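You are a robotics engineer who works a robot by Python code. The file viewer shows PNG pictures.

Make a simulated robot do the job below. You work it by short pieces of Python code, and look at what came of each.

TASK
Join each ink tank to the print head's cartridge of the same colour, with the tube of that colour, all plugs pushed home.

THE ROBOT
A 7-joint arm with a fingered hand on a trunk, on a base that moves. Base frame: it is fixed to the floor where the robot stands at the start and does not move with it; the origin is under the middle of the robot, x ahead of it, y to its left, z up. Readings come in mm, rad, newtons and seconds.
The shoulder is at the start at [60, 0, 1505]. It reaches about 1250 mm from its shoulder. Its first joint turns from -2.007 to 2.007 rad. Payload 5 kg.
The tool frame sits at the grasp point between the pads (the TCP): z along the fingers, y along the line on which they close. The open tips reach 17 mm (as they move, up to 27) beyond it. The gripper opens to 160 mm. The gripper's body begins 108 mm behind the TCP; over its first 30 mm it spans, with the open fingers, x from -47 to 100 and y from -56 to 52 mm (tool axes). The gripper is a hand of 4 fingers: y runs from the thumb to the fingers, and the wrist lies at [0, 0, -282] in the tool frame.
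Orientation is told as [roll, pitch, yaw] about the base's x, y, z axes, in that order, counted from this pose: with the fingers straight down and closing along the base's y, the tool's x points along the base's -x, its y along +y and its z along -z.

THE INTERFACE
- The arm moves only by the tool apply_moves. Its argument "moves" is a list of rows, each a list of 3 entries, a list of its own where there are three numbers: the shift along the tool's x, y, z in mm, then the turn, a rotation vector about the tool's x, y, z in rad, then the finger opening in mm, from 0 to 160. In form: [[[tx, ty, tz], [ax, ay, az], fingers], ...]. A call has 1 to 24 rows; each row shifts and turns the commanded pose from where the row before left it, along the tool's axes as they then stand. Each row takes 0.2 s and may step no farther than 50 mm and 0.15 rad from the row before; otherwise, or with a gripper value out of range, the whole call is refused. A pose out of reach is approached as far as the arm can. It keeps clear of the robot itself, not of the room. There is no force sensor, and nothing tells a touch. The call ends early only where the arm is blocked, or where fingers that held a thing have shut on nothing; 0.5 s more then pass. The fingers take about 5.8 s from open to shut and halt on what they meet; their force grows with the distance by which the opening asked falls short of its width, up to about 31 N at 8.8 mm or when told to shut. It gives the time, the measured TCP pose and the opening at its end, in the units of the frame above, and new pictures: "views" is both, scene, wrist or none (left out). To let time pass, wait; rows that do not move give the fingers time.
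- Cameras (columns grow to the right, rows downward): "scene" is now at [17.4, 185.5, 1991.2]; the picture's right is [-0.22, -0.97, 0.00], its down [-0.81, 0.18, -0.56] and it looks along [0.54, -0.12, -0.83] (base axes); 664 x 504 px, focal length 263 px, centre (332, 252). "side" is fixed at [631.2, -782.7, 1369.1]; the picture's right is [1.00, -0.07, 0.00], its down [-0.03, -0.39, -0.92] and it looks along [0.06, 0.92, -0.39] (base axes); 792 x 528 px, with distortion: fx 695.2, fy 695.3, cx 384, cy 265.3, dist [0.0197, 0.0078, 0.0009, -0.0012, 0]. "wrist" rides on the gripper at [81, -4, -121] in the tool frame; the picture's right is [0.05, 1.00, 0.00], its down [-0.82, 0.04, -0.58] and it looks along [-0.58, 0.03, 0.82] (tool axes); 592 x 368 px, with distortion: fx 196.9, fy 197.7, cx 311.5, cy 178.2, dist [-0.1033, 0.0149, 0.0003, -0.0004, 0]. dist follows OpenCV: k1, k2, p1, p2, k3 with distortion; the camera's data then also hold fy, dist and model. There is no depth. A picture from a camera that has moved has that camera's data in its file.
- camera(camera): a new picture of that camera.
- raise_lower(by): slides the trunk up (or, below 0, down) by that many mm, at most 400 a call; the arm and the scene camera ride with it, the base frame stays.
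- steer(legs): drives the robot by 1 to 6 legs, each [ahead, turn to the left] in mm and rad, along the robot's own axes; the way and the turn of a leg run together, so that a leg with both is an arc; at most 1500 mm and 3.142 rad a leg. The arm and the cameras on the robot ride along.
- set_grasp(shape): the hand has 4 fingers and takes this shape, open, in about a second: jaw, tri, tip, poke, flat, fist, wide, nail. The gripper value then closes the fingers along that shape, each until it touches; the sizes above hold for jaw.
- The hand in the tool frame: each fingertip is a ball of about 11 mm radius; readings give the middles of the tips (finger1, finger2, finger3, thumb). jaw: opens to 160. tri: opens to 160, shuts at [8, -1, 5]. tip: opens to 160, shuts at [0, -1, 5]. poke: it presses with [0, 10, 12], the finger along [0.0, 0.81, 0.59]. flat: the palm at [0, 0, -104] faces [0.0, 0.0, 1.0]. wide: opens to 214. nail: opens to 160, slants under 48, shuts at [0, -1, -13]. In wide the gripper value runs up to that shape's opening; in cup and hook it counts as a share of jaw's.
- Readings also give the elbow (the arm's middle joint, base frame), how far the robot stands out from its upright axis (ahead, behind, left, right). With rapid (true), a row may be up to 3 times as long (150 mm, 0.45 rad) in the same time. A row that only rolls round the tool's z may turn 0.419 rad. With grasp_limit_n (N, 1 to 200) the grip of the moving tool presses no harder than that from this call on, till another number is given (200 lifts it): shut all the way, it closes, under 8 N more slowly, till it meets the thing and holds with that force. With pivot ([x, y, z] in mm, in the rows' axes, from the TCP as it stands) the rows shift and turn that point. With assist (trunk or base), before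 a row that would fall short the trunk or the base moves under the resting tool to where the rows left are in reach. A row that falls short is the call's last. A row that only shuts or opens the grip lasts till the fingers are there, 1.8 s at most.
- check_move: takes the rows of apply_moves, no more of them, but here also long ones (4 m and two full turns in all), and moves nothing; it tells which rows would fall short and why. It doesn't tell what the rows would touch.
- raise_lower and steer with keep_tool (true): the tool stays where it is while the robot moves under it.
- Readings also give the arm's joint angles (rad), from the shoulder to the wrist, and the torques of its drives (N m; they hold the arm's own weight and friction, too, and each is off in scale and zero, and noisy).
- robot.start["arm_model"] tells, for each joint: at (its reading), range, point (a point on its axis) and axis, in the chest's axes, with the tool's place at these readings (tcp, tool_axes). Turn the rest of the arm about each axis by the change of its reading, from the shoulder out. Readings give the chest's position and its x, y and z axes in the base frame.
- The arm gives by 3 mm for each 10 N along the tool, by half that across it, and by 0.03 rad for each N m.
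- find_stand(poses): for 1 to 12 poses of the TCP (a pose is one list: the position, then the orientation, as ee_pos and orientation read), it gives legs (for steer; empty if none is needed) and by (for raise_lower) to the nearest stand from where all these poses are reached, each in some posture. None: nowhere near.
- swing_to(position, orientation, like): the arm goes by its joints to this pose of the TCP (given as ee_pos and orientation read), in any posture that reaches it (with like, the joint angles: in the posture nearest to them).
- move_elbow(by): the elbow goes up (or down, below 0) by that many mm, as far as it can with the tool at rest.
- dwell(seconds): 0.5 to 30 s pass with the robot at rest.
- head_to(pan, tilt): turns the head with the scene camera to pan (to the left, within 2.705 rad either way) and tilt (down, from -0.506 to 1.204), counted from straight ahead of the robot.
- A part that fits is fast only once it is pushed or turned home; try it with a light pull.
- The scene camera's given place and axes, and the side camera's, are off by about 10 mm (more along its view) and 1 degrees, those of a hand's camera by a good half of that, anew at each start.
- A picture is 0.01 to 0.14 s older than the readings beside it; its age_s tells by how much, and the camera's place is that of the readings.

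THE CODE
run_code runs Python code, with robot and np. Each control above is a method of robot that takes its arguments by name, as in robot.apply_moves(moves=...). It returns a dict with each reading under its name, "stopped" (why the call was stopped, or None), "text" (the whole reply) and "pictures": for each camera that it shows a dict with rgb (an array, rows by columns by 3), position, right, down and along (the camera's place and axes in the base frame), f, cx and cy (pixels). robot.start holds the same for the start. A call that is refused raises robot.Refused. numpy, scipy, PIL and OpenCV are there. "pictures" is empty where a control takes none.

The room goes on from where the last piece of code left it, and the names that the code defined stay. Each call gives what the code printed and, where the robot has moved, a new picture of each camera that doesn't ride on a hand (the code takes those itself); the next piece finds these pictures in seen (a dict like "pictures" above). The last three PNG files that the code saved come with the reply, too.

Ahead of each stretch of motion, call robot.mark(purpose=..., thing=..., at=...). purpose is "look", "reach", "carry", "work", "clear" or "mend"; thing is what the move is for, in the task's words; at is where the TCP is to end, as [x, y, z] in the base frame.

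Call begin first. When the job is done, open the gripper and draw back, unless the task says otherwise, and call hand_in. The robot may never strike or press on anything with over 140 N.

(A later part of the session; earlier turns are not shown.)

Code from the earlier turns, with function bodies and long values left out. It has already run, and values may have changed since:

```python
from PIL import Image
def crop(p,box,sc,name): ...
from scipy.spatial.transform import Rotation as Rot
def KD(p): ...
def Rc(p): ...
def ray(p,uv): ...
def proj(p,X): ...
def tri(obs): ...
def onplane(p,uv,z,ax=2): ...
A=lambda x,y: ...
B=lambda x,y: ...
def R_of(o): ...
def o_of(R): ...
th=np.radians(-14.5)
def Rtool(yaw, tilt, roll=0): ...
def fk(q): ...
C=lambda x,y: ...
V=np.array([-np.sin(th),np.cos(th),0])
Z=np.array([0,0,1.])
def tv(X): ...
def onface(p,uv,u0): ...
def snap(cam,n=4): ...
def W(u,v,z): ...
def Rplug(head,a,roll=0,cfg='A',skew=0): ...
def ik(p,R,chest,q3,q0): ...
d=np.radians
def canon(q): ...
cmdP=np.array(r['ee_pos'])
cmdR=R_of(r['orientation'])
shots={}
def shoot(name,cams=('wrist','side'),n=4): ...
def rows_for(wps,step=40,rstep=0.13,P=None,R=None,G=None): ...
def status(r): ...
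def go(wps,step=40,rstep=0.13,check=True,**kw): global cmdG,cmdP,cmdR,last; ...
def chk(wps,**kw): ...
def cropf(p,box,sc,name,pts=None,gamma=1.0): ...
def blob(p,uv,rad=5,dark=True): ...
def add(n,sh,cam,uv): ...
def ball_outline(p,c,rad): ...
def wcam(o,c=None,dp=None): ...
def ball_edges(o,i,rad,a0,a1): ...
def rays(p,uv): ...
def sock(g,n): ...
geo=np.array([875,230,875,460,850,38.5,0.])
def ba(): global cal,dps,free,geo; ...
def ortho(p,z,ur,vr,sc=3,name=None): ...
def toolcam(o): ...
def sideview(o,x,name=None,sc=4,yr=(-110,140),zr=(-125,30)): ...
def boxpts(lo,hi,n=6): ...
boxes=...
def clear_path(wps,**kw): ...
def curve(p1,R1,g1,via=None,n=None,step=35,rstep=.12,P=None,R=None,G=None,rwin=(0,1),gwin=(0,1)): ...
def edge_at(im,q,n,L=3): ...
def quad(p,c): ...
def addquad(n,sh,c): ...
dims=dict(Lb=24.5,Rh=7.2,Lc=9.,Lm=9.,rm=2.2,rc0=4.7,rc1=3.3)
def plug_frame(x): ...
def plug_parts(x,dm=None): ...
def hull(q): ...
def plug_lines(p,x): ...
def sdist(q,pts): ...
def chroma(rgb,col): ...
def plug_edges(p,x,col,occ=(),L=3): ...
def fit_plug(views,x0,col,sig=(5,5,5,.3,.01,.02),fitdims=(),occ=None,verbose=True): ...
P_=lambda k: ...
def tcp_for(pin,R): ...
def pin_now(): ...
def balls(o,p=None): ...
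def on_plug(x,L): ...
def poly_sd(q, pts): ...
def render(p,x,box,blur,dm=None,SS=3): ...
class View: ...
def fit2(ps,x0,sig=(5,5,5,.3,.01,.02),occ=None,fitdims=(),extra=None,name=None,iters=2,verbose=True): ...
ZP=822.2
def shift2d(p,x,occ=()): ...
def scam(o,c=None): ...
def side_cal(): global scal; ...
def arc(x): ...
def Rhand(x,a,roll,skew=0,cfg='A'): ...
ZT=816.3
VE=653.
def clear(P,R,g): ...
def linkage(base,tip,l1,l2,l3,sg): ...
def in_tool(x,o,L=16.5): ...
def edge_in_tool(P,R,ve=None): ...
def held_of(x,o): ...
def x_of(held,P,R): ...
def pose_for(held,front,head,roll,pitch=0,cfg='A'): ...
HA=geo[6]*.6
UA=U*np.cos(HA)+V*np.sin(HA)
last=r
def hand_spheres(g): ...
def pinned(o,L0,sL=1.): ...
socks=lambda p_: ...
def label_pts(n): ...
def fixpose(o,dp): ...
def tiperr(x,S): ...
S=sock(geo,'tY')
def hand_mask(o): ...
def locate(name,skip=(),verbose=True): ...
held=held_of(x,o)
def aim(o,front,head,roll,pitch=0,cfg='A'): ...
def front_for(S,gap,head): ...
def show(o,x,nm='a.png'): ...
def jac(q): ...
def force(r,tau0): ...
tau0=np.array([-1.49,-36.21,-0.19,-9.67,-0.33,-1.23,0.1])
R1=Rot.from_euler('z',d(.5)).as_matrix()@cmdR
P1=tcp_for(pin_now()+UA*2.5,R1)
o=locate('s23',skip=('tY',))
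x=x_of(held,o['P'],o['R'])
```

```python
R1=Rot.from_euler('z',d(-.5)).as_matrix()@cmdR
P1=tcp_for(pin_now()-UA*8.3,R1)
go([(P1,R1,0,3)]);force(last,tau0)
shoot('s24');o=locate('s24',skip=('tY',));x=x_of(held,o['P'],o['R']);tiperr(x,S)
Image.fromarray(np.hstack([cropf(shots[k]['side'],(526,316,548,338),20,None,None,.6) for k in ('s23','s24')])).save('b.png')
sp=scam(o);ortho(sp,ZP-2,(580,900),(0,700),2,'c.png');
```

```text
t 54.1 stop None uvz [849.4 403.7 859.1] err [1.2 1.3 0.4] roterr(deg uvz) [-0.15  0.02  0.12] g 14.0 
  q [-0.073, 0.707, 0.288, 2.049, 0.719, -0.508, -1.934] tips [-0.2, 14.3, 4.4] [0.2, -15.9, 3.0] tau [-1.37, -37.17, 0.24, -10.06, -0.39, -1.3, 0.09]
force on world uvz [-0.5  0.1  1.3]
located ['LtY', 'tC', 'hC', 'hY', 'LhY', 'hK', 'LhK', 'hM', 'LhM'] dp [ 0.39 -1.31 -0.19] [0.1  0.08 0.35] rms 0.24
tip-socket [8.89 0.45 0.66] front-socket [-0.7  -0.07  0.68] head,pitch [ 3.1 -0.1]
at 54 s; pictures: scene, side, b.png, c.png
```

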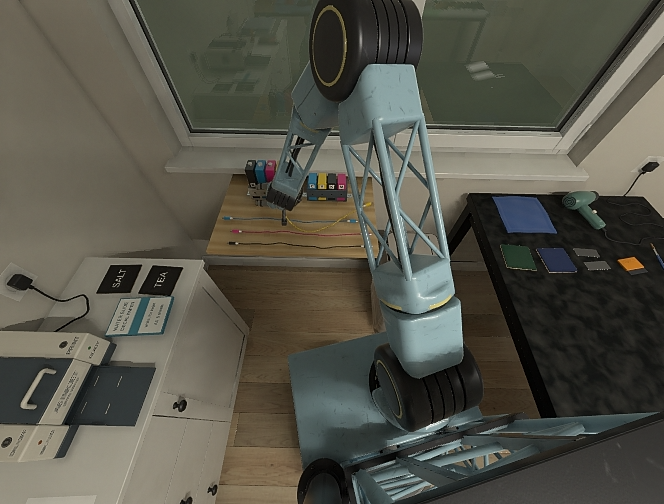

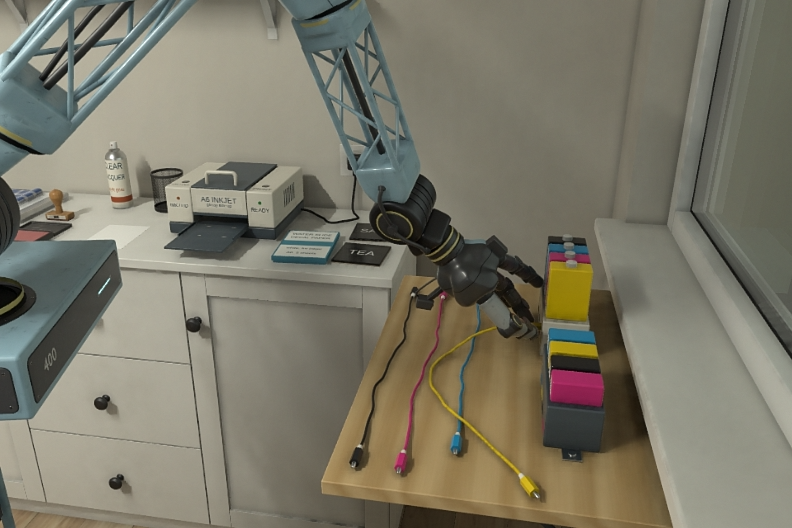

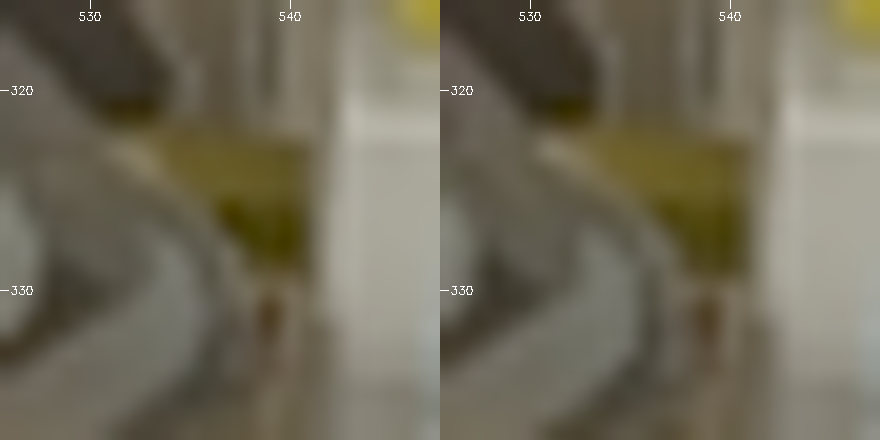

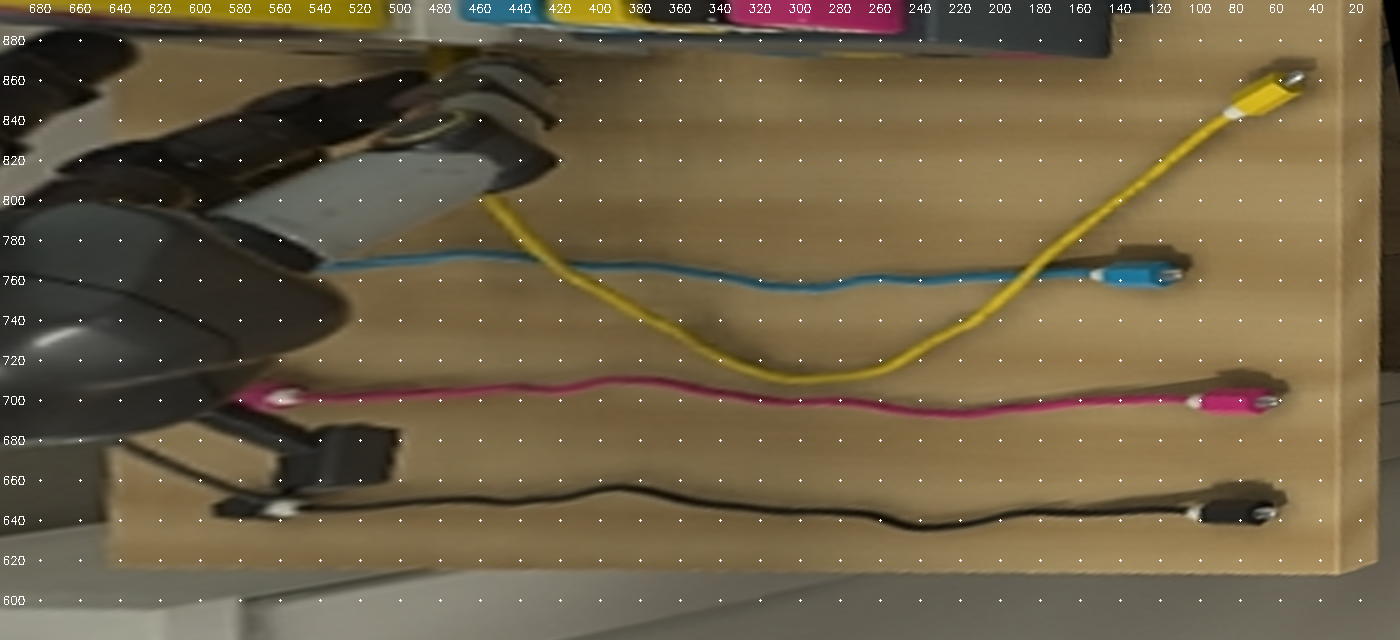

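```python
go([(cmdP-UA*1.3,None,0,3)]);force(last,tau0)
shoot('s25');o=locate('s25',skip=('tY',));x=x_of(held,o['P'],o['R']);tiperr(x,S)
Image.fromarray(np.hstack([cropf(shots[k]['side'],(526,316,548,338),20,None,None,.6) for k in ('s23','s25')])).save('b.png')
def nb_clear(P,R,g,n):
    S_,N=hand_spheres(g);X=S_[:,:3]@R.T+P-sock(geo,n);a=-(X@UA);rad=np.linalg.norm(X+a[:,None]*UA,axis=1);best=np.full(len(X),1e9)
    for a0,a1,r_ in ((0,23.7,6.),(23.7,32,3.6),(32,70,2.2)):
        best=np.minimum(best,np.hypot(np.maximum(np.maximum(a0-a,a-a1),0),np.maximum(rad-r_,0))-S_[:,3])
    i=best.argmin();return round(float(best[i]),1),str(N[i])
def ideal_held(a,L,skew=0,cfg='A',up=0):
    x_=np.zeros(6);R=Rhand(x_,a,0,skew,cfg);return held_of(x_,dict(P=tcp_for(on_plug(x_,L)+up*Z,R),R=R))
for a_ in (25,35,44):
    for r_ in (-10,-5,0,5,10,20):
        P1,R1=pose_for(ideal_held(d(a_),19),sock(geo,'tC'),HA,d(r_))
        print(a_,r_,[(nb_clear(P1,R1,g,'tM'),nb_clear(P1,R1,g,'tK')) for g in (0,13)],{k:v for k,v in clear(P1,R1,0).items() if v[0]<4})
```

```text
t 54.5 stop None uvz [849.  403.5 859.1] err [2.2 1.1 0.4] roterr(deg uvz) [-0.11 -0.04  0.1 ] g 13.8 
  q [-0.073, 0.707, 0.288, 2.051, 0.717, -0.51, -1.934] tips [-0.2, 14.3, 4.4] [0.2, -15.9, 3.0] tau [-2.82, -35.69, 1.63, -7.62, -0.28, -0.37, 0.15]
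force on world uvz [-4.5  0.2  0.6]
located ['LtY', 'tC', 'hC', 'hY', 'LhY', 'hK', 'LhK', 'hM', 'LhM'] dp [ 0.46 -1.22 -0.27] [0.05 0.09 0.39] rms 0.25
tip-socket [8.6  0.35 0.61] front-socket [-0.99 -0.17  0.62] head,pitch [ 3.1 -0. ]
25 -10 [((2.3, 'thumb2'), (-9.0, 'fing1')), ((0.3, 'thumb2'), (-10.5, 'fing2'))] {'table': (-1.4, 'idle+')}
25 -5 [((0.8, 'thumb2'), (-6.3, 'fing1')), ((-1.3, 'thumb2'), (-8.0, 'fing2'))] {}
25 0 [((-1.0, 'thumb2'), (-3.7, 'fing2')), ((-3.0, 'thumb2'), (-5.3, 'fing2'))] {}
25 5 [((-3.0, 'thumb2'), (-1.2, 'fing2')), ((-5.1, 'thumb2'), (-2.7, 'fing2'))] {}
25 10 [((-5.1, 'thumb2'), (1.1, 'fing2')), ((-7.2, 'thumb2'), (-0.4, 'fing2'))] {'tanks': (3.5, 'idle-')}
25 20 [((-9.0, 'thumb2'), (5.1, 'fing2')), ((-10.7, 'thumb2'), (3.6, 'fing2'))] {'tanks': (-1.4, 'idle-')}
35 -10 [((2.0, 'thumb2'), (-8.1, 'fing2')), ((-0.0, 'thumb2'), (-9.5, 'fing2'))] {'table': (-5.8, 'idle+')}
35 -5 [((0.3, 'thumb2'), (-6.5, 'fing2')), ((-1.7, 'thumb2'), (-8.1, 'fing2'))] {'table': (2.2, 'idle+')}
35 0 [((-1.4, 'thumb2'), (-4.2, 'fing2')), ((-3.5, 'thumb2'), (-5.8, 'fing2'))] {}
35 5 [((-3.2, 'thumb2'), (-1.8, 'fing2')), ((-5.3, 'thumb2'), (-3.4, 'fing2'))] {}
35 10 [((-4.9, 'thumb2'), (0.5, 'fing2')), ((-7.0, 'thumb2'), (-0.9, 'fing2'))] {}
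35 20 [((-9.3, 'thumb1'), (4.8, 'fing2')), ((-11.0, 'thumb1'), (3.3, 'fing2'))] {}
44 -10 [((1.5, 'thumb2'), (-8.3, 'fing1')), ((-0.4, 'thumb2'), (-10.3, 'fing1'))] {'table': (-9.3, 'idle+')}
44 -5 [((-0.1, 'thumb2'), (-6.1, 'fing2')), ((-2.1, 'thumb2'), (-7.7, 'fing2'))] {'table': (-1.3, 'idle+')}
44 0 [((-1.7, 'thumb2'), (-4.4, 'fing2')), ((-3.8, 'thumb2'), (-6.0, 'fing2'))] {}
44 5 [((-3.2, 'thumb2'), (-2.3, 'fing2')), ((-5.3, 'thumb2'), (-3.9, 'fing2'))] {}
44 10 [((-4.9, 'thumb1'), (-0.1, 'fing2')), ((-6.8, 'thumb2'), (-1.5, 'fing2'))] {}
44 20 [((-9.6, 'thumb1'), (4.3, 'fing2')), ((-11.6, 'thumb1'), (2.9, 'fing2'))] {}
at 55 s; pictures: scene, side, b.png
```

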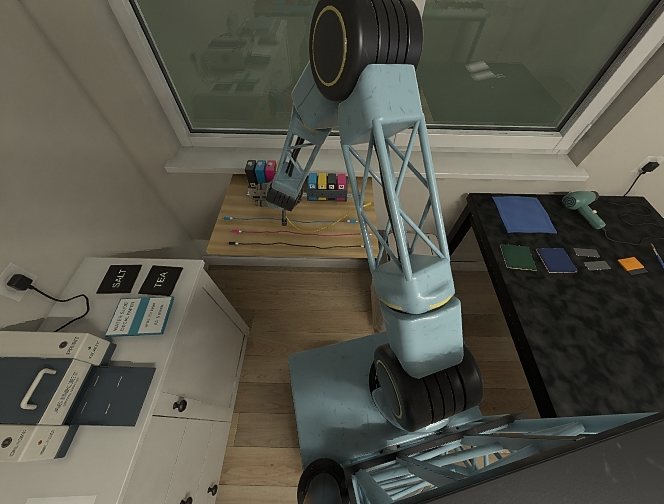

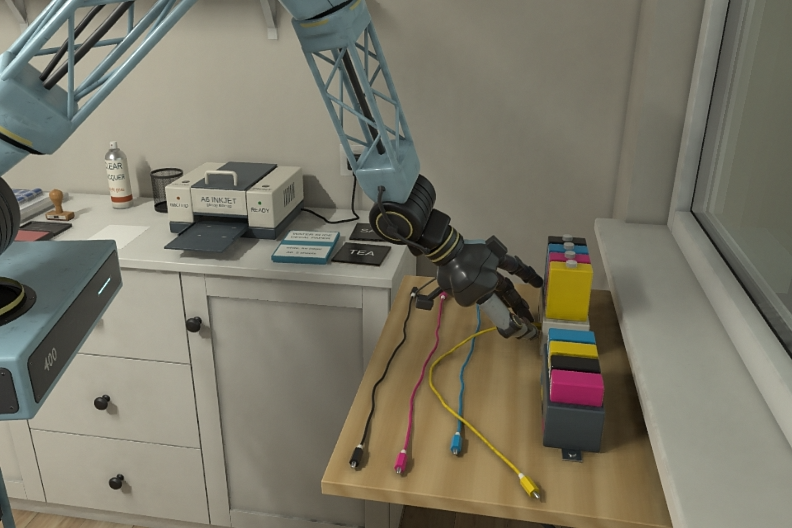

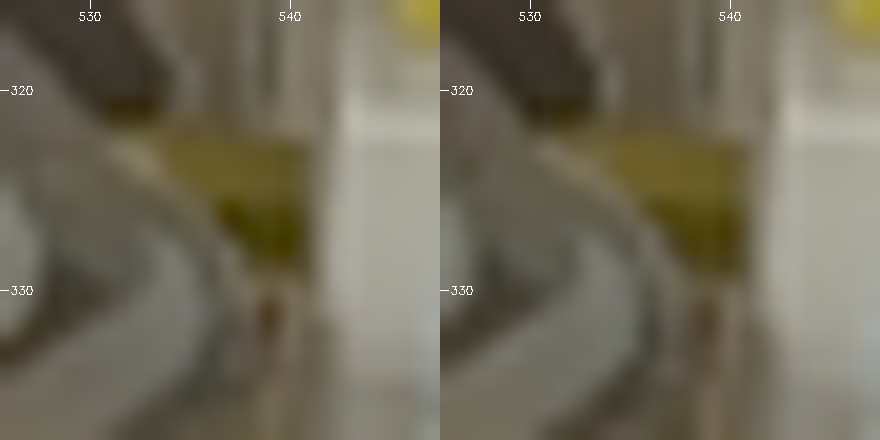

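```python
seated=['tY']
sp=scam(shots['s25'])
xYR=fit2([sp],[856,52,ZP,d(-57),0,0],(5,5,.01,.3,.01,.1),name='a.png')
im=sp['rgb'].astype(float)
E=[edge_at(im,proj(sp,W(u,25,ZT)),np.array([0,1.]),3)[0] for u in (630,680,730,780,820,900,950)];print('right edge',[tv(onplane(sp,e,ZT))[:2].round(1) for e in E])
E=[edge_at(im,proj(sp,W(613,v,ZT)),np.array([1.,0]),4)[0] for v in (50,150,250,350,450,550,620)];print('front edge',[tv(onplane(sp,e,ZT))[:2].round(1) for e in E])
p1=P_('s1');print('right edge wrist',[tv(onplane(p1,edge_at(p1['rgb'].astype(float),proj(p1,W(u,25,ZT)),np.array([.7,-.7]),4)[0],ZT))[:2].round(1) for u in (790,830,880,930)])
def line(p,a,b): return proj(p,[a+(b-a)*t for t in np.linspace(0,1,20)])
ims=[]
for pp,bx in ((scam(shots['s0']),(500,180,792,528)),(wcam(shots['s0']),(200,20,492,368))):
    ims.append(cropf(pp,bx,2,None,[line(pp,W(995,-150,868),W(995,300,868)),line(pp,W(945,151,ZT),W(871,151,ZT)),line(pp,W(945,151,ZT),W(945,151,875))],.8))
Image.fromarray(np.hstack(ims)).save('b.png')
o=locate('s25',skip=('tY',));p=wcam(o);S_,N=hand_spheres(0)
cropf(p,(190,130,450,260),5,'c.png',[ball_outline(p,o['P']+o['R']@s_[:3],s_[3]) for s_,n in list(zip(S_,N))[::4] if n[:4] in('thum','fing')]+sum([plug_lines(p,np.r_[tv(S+k*38*V),0,0,0]) for k in (-1,1)],[]),.6);
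```

```text
uvz [855.14  50.04 822.2 ] hpr [-57.    0.8   0.2] [] sd [0.09 0.13 0.01] [0.4 0.4 1.2] rms 15.6
right edge [array([629.2,  28.3]), array([680.,  25.]), array([730.1,  24.6]), array([780.2,  22.7]), array([819.9,  29.5]), array([899.8,  21.5]), array([950.5,  29.4])]
front edge [array([611.6,  49.7]), array([611.9, 149.8]), array([612.6, 249.9]), array([613.4, 350.1]), array([614.1, 450.2]), array([606.2, 548.8]), array([614.6, 620.3])]
right edge wrist [array([791.2,  22.4]), array([827.8,  29.1]), array([874. ,  33.9]), array([921.8,  35. ])]
located ['LtY', 'tC', 'hC', 'hY', 'LhY', 'hK', 'LhK', 'hM', 'LhM'] dp [ 0.46 -1.22 -0.27] [0.05 0.09 0.39] rms 0.25
at 55 s; pictures: a.png, b.png, c.png
```

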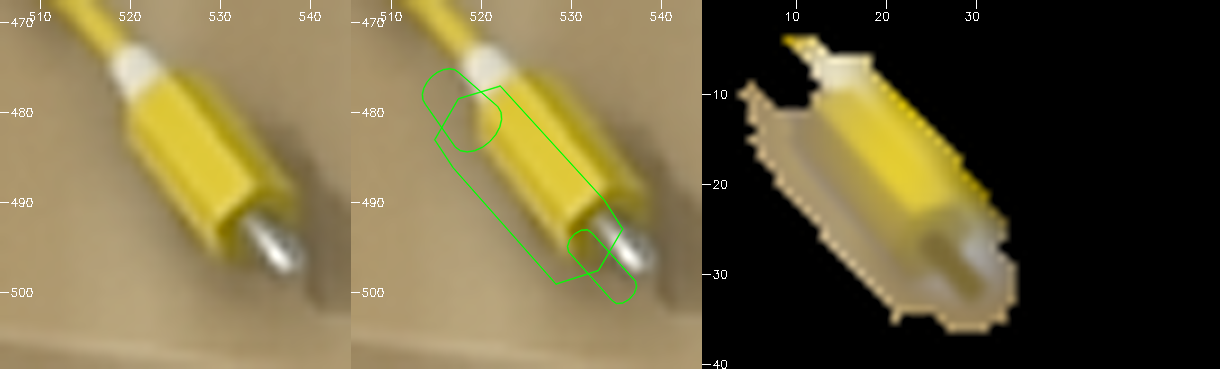

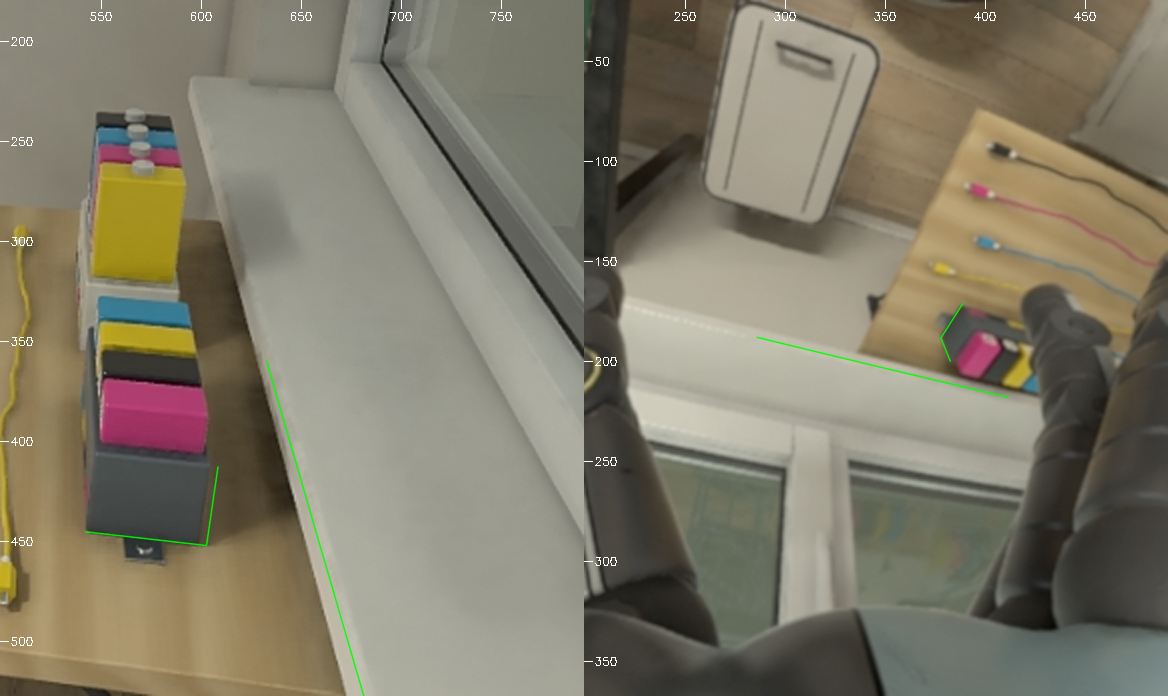

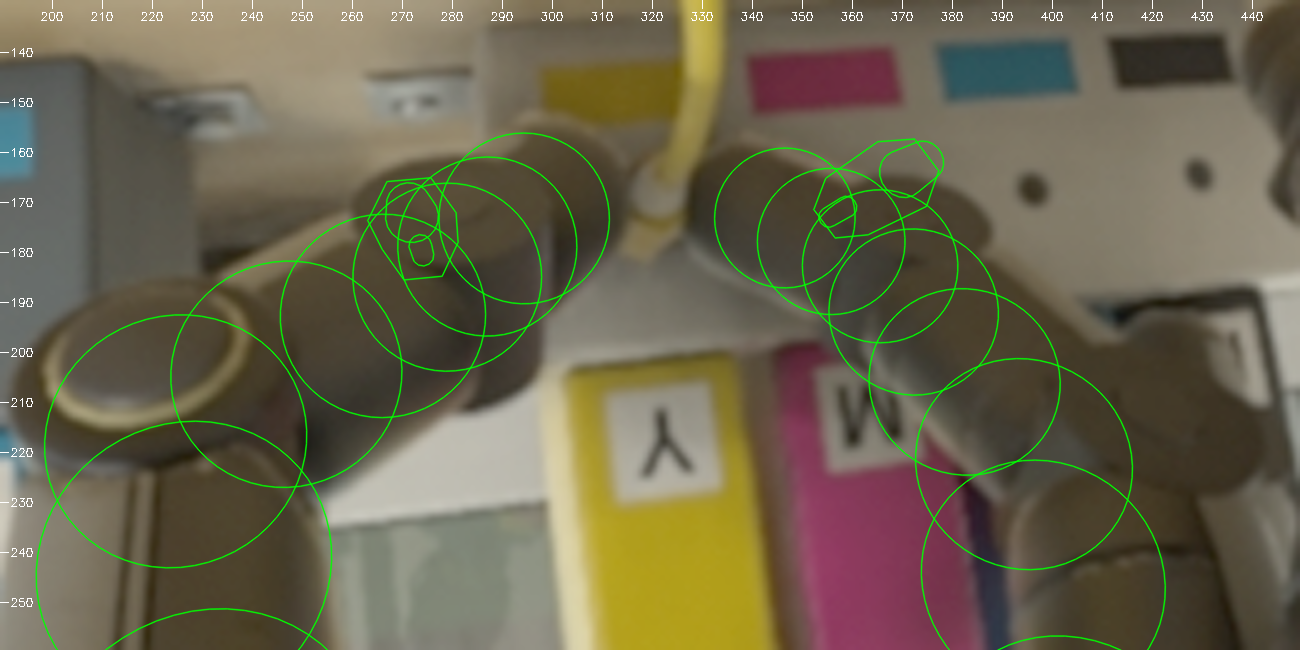

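```python
def init_from(p,tip,tail,z=None):
    z=ZP if z is None else z;a=tv(onplane(p,tip,z));b=tv(onplane(p,tail,z));e=(a-b)/np.linalg.norm(a-b)
    return np.r_[(a+b)/2+e*11.15,np.arctan2(e[1],e[0]),0,0]
xYR=fit2([sp],init_from(sp,(537.5,496.5),(519.5,474)),(5,5,.01,.3,.01,.1),name='a.png')
print('right edge wrist',[tv(onplane(p1,edge_at(p1['rgb'].astype(float),proj(p1,W(u,35,ZT)),np.array([.7,-.7]),4)[0],ZT))[:2].round(1) for u in (770,790,830,880,930)])
VR=35.;UF=612.5
cropf(sp,(310,440,570,528),5,'b.png',[line(sp,W(612,VR,ZT),W(900,VR,ZT))[[0,3]],line(sp,W(612,VR,ZT),W(900,VR,ZT))[[12,15]]]);
boxes['table']=([UF,VR,790],[1010,VE,ZT]);boxes['sill']=([985,-600,835],[1150,940,885])
```

```text
uvz [858.74  53.43 822.2 ] hpr [-61.6   0.8 -24.9] [] sd [0.05 0.09 0.01] [0.3 0.4 1. ] rms 10.61
right edge wrist [array([768.3,  39. ]), array([788.5,  38.3]), array([828. ,  38.6]), array([877.9,  38. ]), array([927.7,  37.8])]
at 55 s; pictures: a.png, b.png
```

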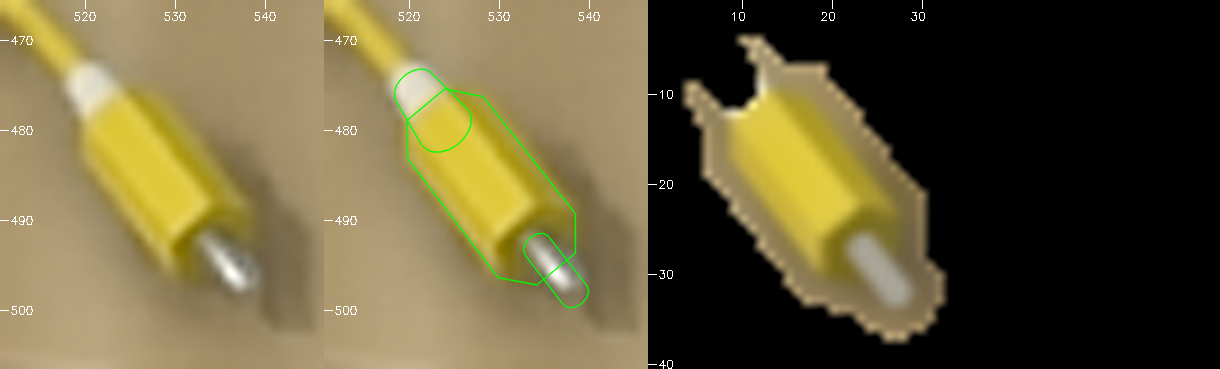

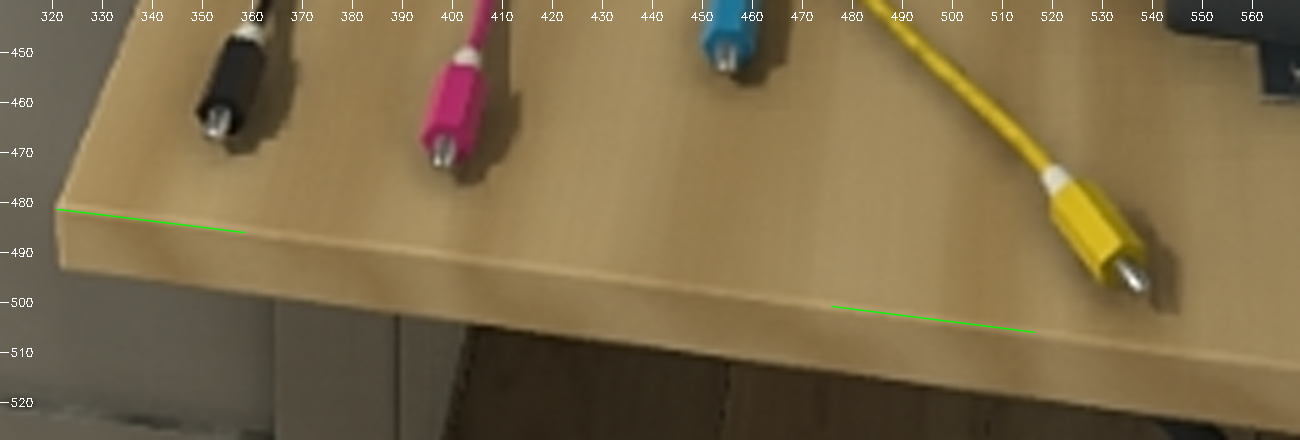

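```python
VR=36.;boxes['table']=([UF,VR,790],[1010,VE,ZT]);dims['Lm']=8.9
PIN=np.array([0,-.3,5.])
def setg(wp,g): return [(a,b,g) for a,b,c in wp]
def chain(wp,*a,**k): return wp+curve(*a,P=wp[-1][0],R=wp[-1][1],G=wp[-1][2],**k)
P0=cmdP+UA*2.0
rel=[(P0,cmdR,0),(P0,cmdR,20)]
Rc1=Rplug(th+d(-83),d(10),d(2));c1=on_plug(xYR,33.5);c1[2]=ZT+14.0;Pc1=tcp_for(c1,Rc1)
trav=curve(Pc1,Rc1,20,via=[P0+W(-45,0,75),W(740,300,960),W(790,60,960),Pc1+W(0,-5,85)],P=P0,R=cmdR,G=20,rwin=(.15,.9),step=42)
trav=[(a,b,20 if i<len(trav)-6 else 14) for i,(a,b,c) in enumerate(trav)]
clear_path(rel+trav);print(len(trav));chk(trav)
```

```text
{'tankholder': (5.3, 'thumb2', '2/70'), 'tanks': (2.5, 'idle-', '1/70'), 'head': (8.1, 'idle+', '70/70'), 'carts': (-1.2, 'idle+', '59/70'), 'sill': (7.0, 'idle-', '70/70'), 'table': (1.5, 'thumb2', '70/70')}
22
22 rows
every row is in reach
fingertips at the last pose, as now bent (base frame): [[936.0, -113.0, 828.0], [851.0, -132.0, 831.0], [929.0, -172.0, 839.0], [823.0, -128.0, 831.0]]
at 55 s; pictures: scene, side
```

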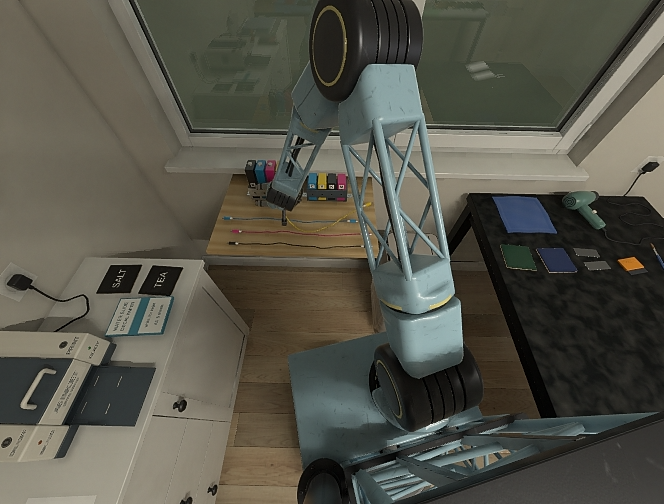

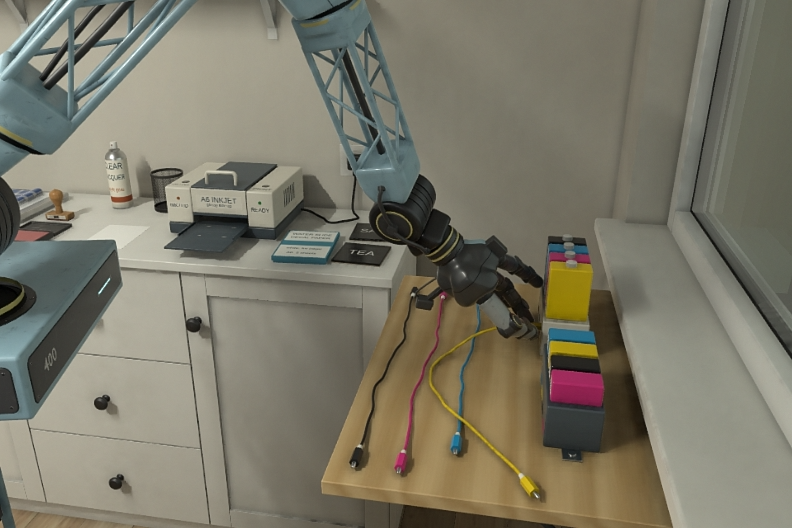

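```python
Pb=P0+W(-28,-3,42)
robot.mark(purpose='clear',thing='yellow tube, plug in the yellow tank',at=[float(x) for x in Pb])
go(chain(rel,Pb,cmdR,20,via=[P0+W(-8,0,20)],step=20))
o=shoot('s26');sp=scam(o)
xYR=fit2([sp],xYR,(5,5,.01,.3,.01,.1),iters=1)
o=locate('s26',skip=('tY',));p=wcam(o)
xs=fit2([p,sp],np.r_[tv(S),HA,0,d(-25)],(2,1,1,.05,.05,.3),occ=[balls(o),()],name='a.png');print('front-socket',xs[:3]-tv(S))
cropf(p,(0,0,592,368),2,'b.png',None,.7)
Rc1=Rplug(th+d(-85),d(10),d(2));c1=on_plug(xYR,33.5);c1[2]=ZT+14.0;Pc1=tcp_for(c1,Rc1)
trav=curve(Pc1,Rc1,14,via=[W(760,340,945),W(750,30,950),Pc1+W(-8,-18,75)],rwin=(0,.85),step=42)
trav=setg(trav,14)
clear_path(trav);print(len(trav))
```

```text
t 56.8 stop None uvz [821.2 400.1 900.3] err [ 0.3  0.7 -0.4] roterr(deg uvz) [-0.15 -0.04  0.24] g 19.3 
  q [-0.108, 0.6, 0.271, 2.119, 0.777, -0.478, -1.948] tips [-0.1, 20.1, 6.8] [-0.1, -21.9, 3.5] tau [-1.99, -33.47, -0.54, -10.41, -0.26, -0.95, 0.12]
uvz [858.76  53.43 822.2 ] hpr [-61.7   1.2 -25.6] [] sd [0.05 0.09 0.01] [0.3 0.4 1. ] rms 8.99
located ['tM', 'tC', 'tK', 'hC', 'hY', 'LhY', 'hK', 'LhK', 'hM', 'LhM'] dp [ 0.08 -0.57  0.25] [0.12 0.04 0.24] rms 0.16
uvz [872.17 403.7  854.28] hpr [  2.8   0.5 -39. ] [] sd [0.17 0.39 0.32] [0.9 0.8 3.6] rms 5.12
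front-socket [ 0.27  -0.081 -1.011]
{'tanks': (35.6, 'idle-', '19/67'), 'head': (11.0, 'idle+', '67/67'), 'carts': (5.2, 'idle+', '52/67'), 'sill': (7.3, 'idle-', '67/67'), 'table': (1.5, 'thumb2', '67/67')}
20
at 57 s; pictures: scene, side, a.png, b.png
```

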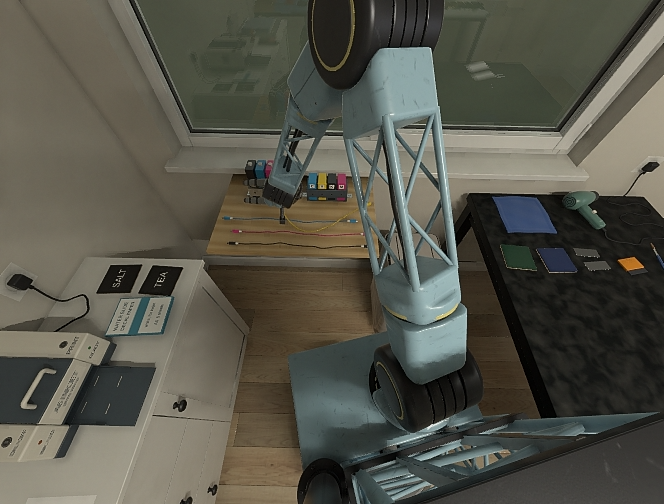

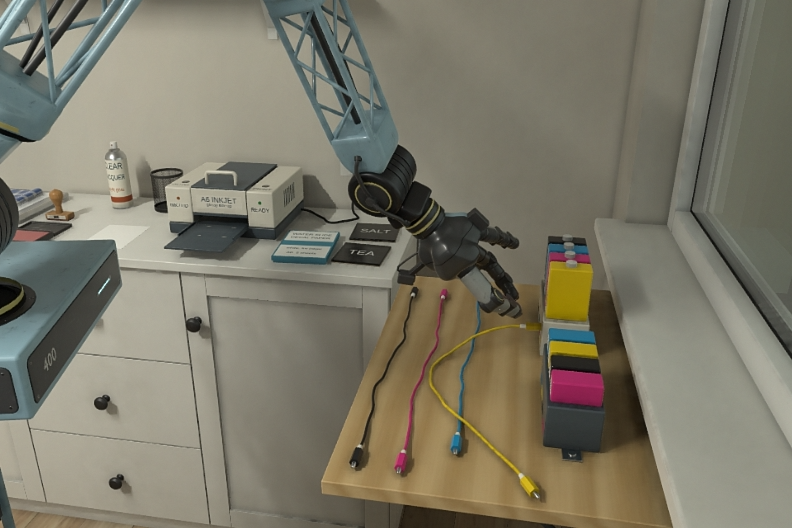

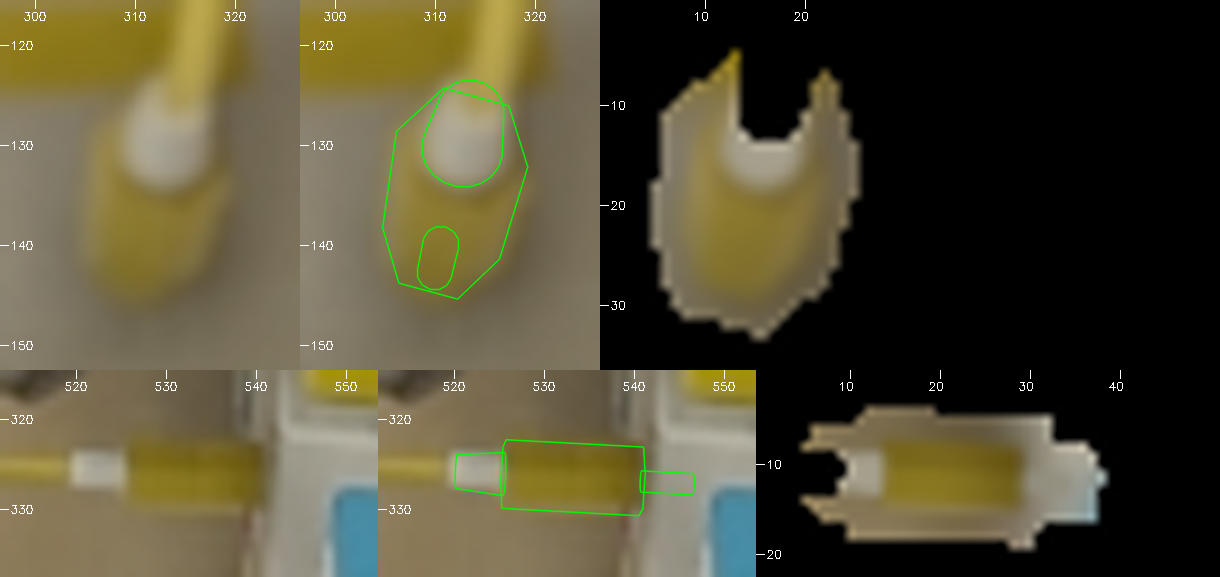

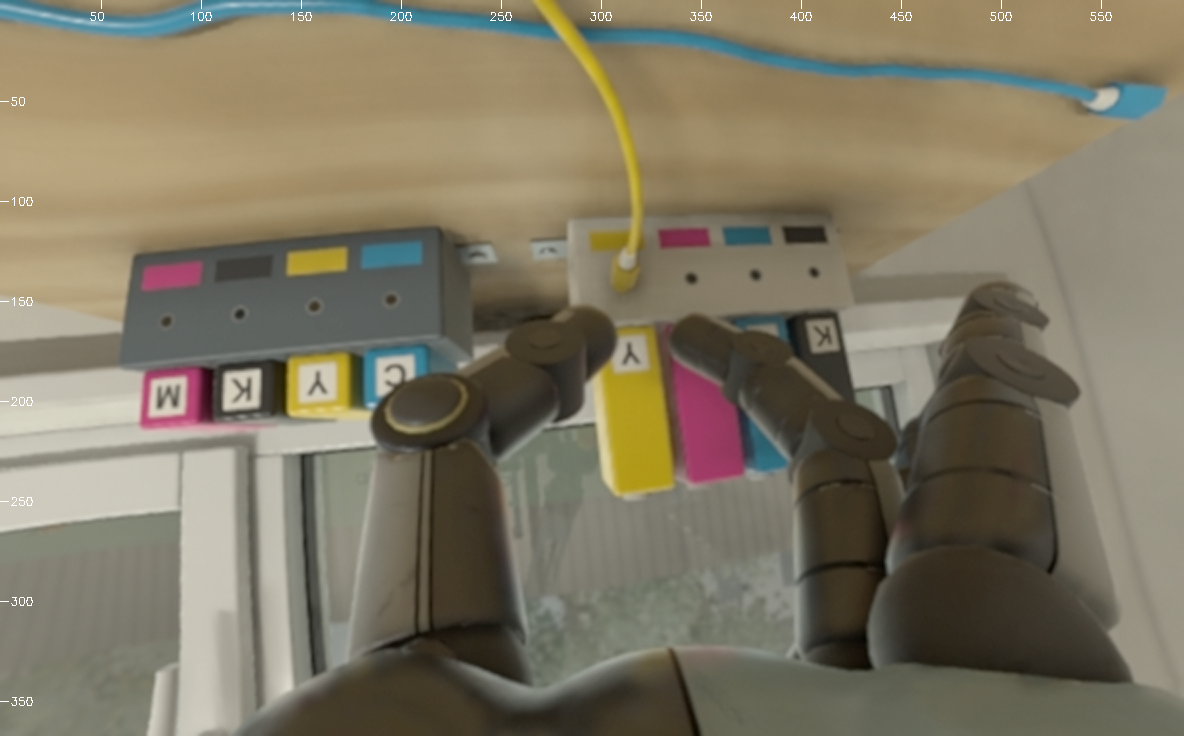

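```python
trav=curve(Pc1,Rc1,14,via=[W(750,350,955),W(735,10,965),Pc1+W(-12,-20,80),Pc1+W(0,0,30)],rwin=(0,.75),step=46)
trav=setg(trav,14);clear_path(trav);print(len(trav))
robot.mark(purpose='reach',thing='yellow tube, right plug',at=[float(x) for x in Pc1])
go(trav)
o=shoot('s27');p=wcam(o);sp=scam(o)
cropf(p,(250,120,390,220),8,'a.png',plug_lines(p,xYR),.7)
cropf(sp,(440,380,660,528),5,'b.png',None,.7);
```

```text
{'head': (11.0, 'idle+', '68/68'), 'carts': (7.6, 'idle+', '53/68'), 'sill': (7.3, 'idle-', '68/68'), 'table': (1.5, 'thumb2', '68/68')}
23
t 61.7 stop None uvz [843.8  82.3 836.2] err [ 0.8 -1.5  1. ] roterr(deg uvz) [-0.03  0.02 -0.08] g 13.0 
  q [0.471, 0.756, 0.473, 1.808, 2.384, -0.763, -2.501] tips [0.1, 18.4, 7.6] [0.4, -18.5, 4.3] tau [-1.05, -37.51, 2.67, -10.96, -0.31, 0.29, 0.11]
at 62 s; pictures: scene, side, a.png, b.png
```

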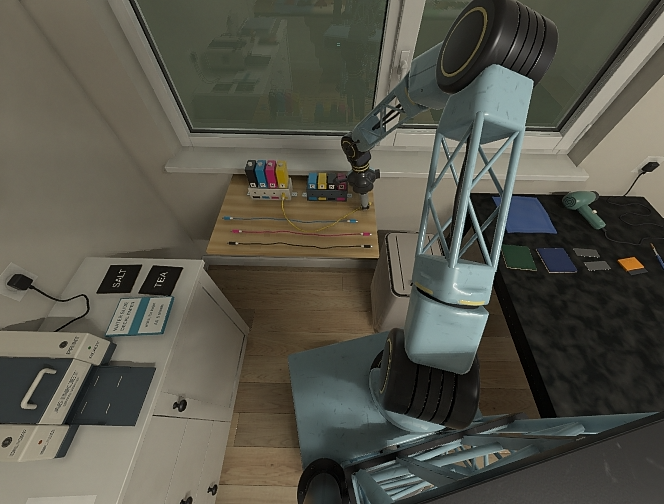

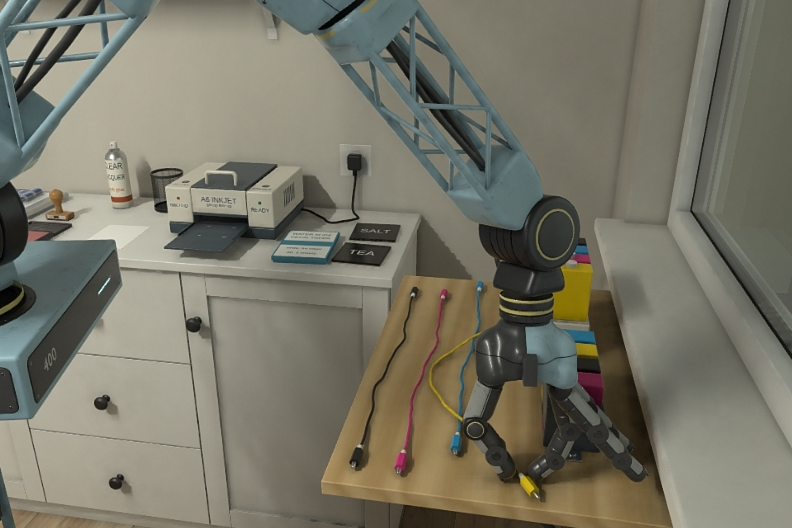

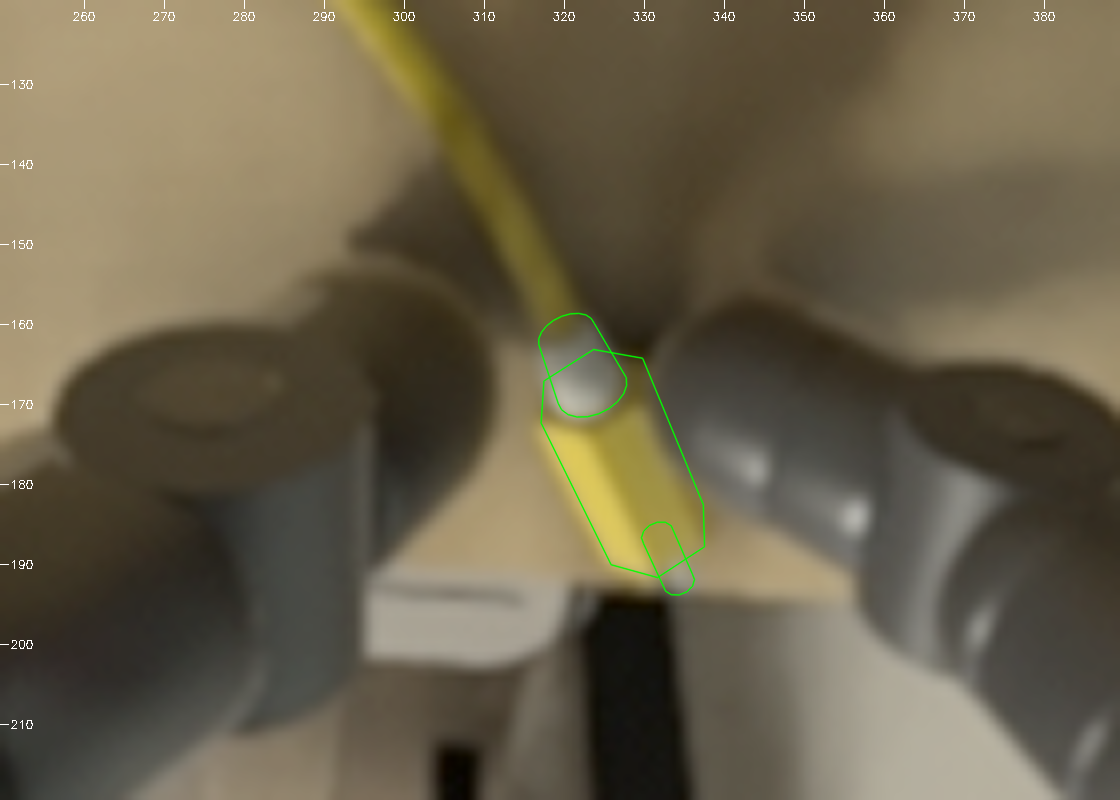

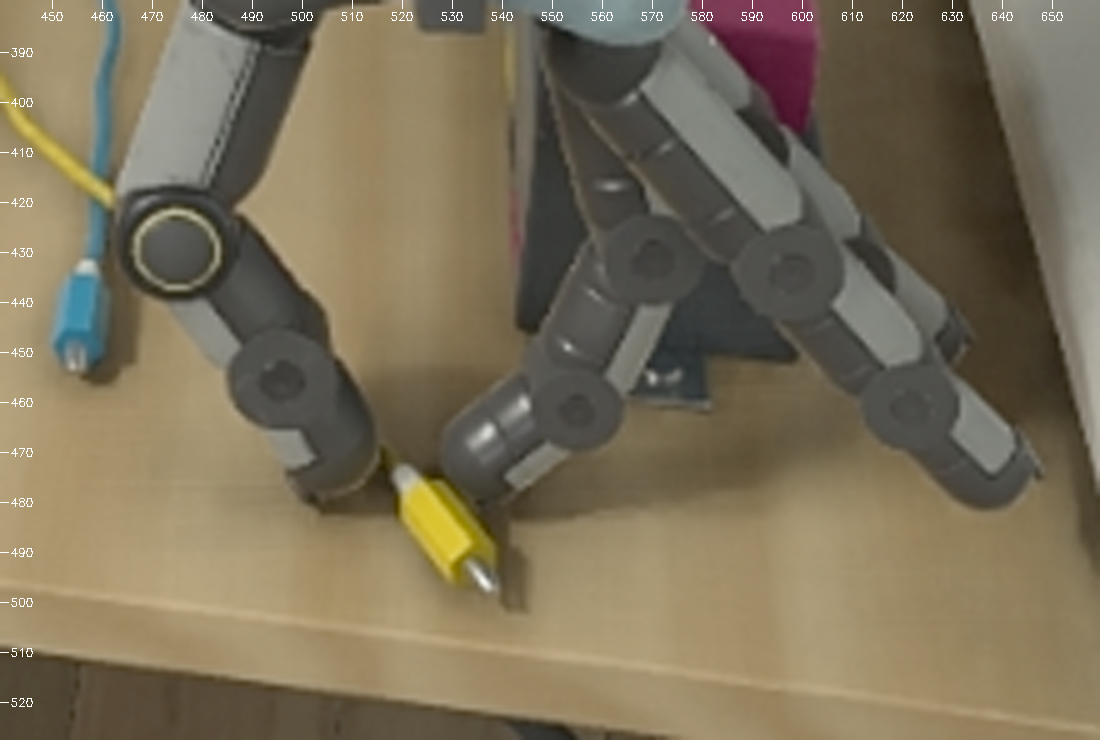

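```python
Re=Rplug(th+d(-72),d(24),d(9));Rm=Rplug(th+d(-76),d(18),d(4))
pm=tcp_for(W(841,VR+2,ZT+14.3),Rm);pe=tcp_for(W(841,VR-13,ZT+10.5),Re)
wp=[(cmdP,cmdR,1)]+setg(curve(pm,Rm,1,n=5),1)+setg(curve(pe,Re,1,via=[tcp_for(W(841,VR-7,ZT+14.5),Re)],n=3,P=pm,R=Rm),1)
clear_path(wp)
robot.mark(purpose='work',thing='yellow tube, slide the right plug over the table edge',at=[float(x) for x in pe])
go(wp+[(pe,Re,24)])
o=shoot('s28');p=wcam(o);sp=scam(o)
cropf(p,(250,120,390,220),8,'a.png',None,.7)
cropf(sp,(440,380,660,528),5,'b.png',None,.7);
```

```text
{'head': (13.0, 'idle+', '1/15'), 'carts': (14.6, 'idle+', '1/15'), 'sill': (34.2, 'idle-', '2/15'), 'table': (1.2, 'idle+', '9/15')}
t 65.6 stop None uvz [842.7  26.1 831.3] err [ 2.7  1.3 -0.1] roterr(deg uvz) [-0.13 -0.32  0.02] g 23.8 
  q [0.311, 0.681, 0.234, 1.983, 1.953, -0.571, -2.258] tips [0.6, 23.1, 5.5] [0.7, -25.1, 4.9] tau [-1.48, -35.98, -0.37, -10.53, -0.42, -0.19, 0.12]
at 66 s; pictures: scene, side, a.png, b.png
```

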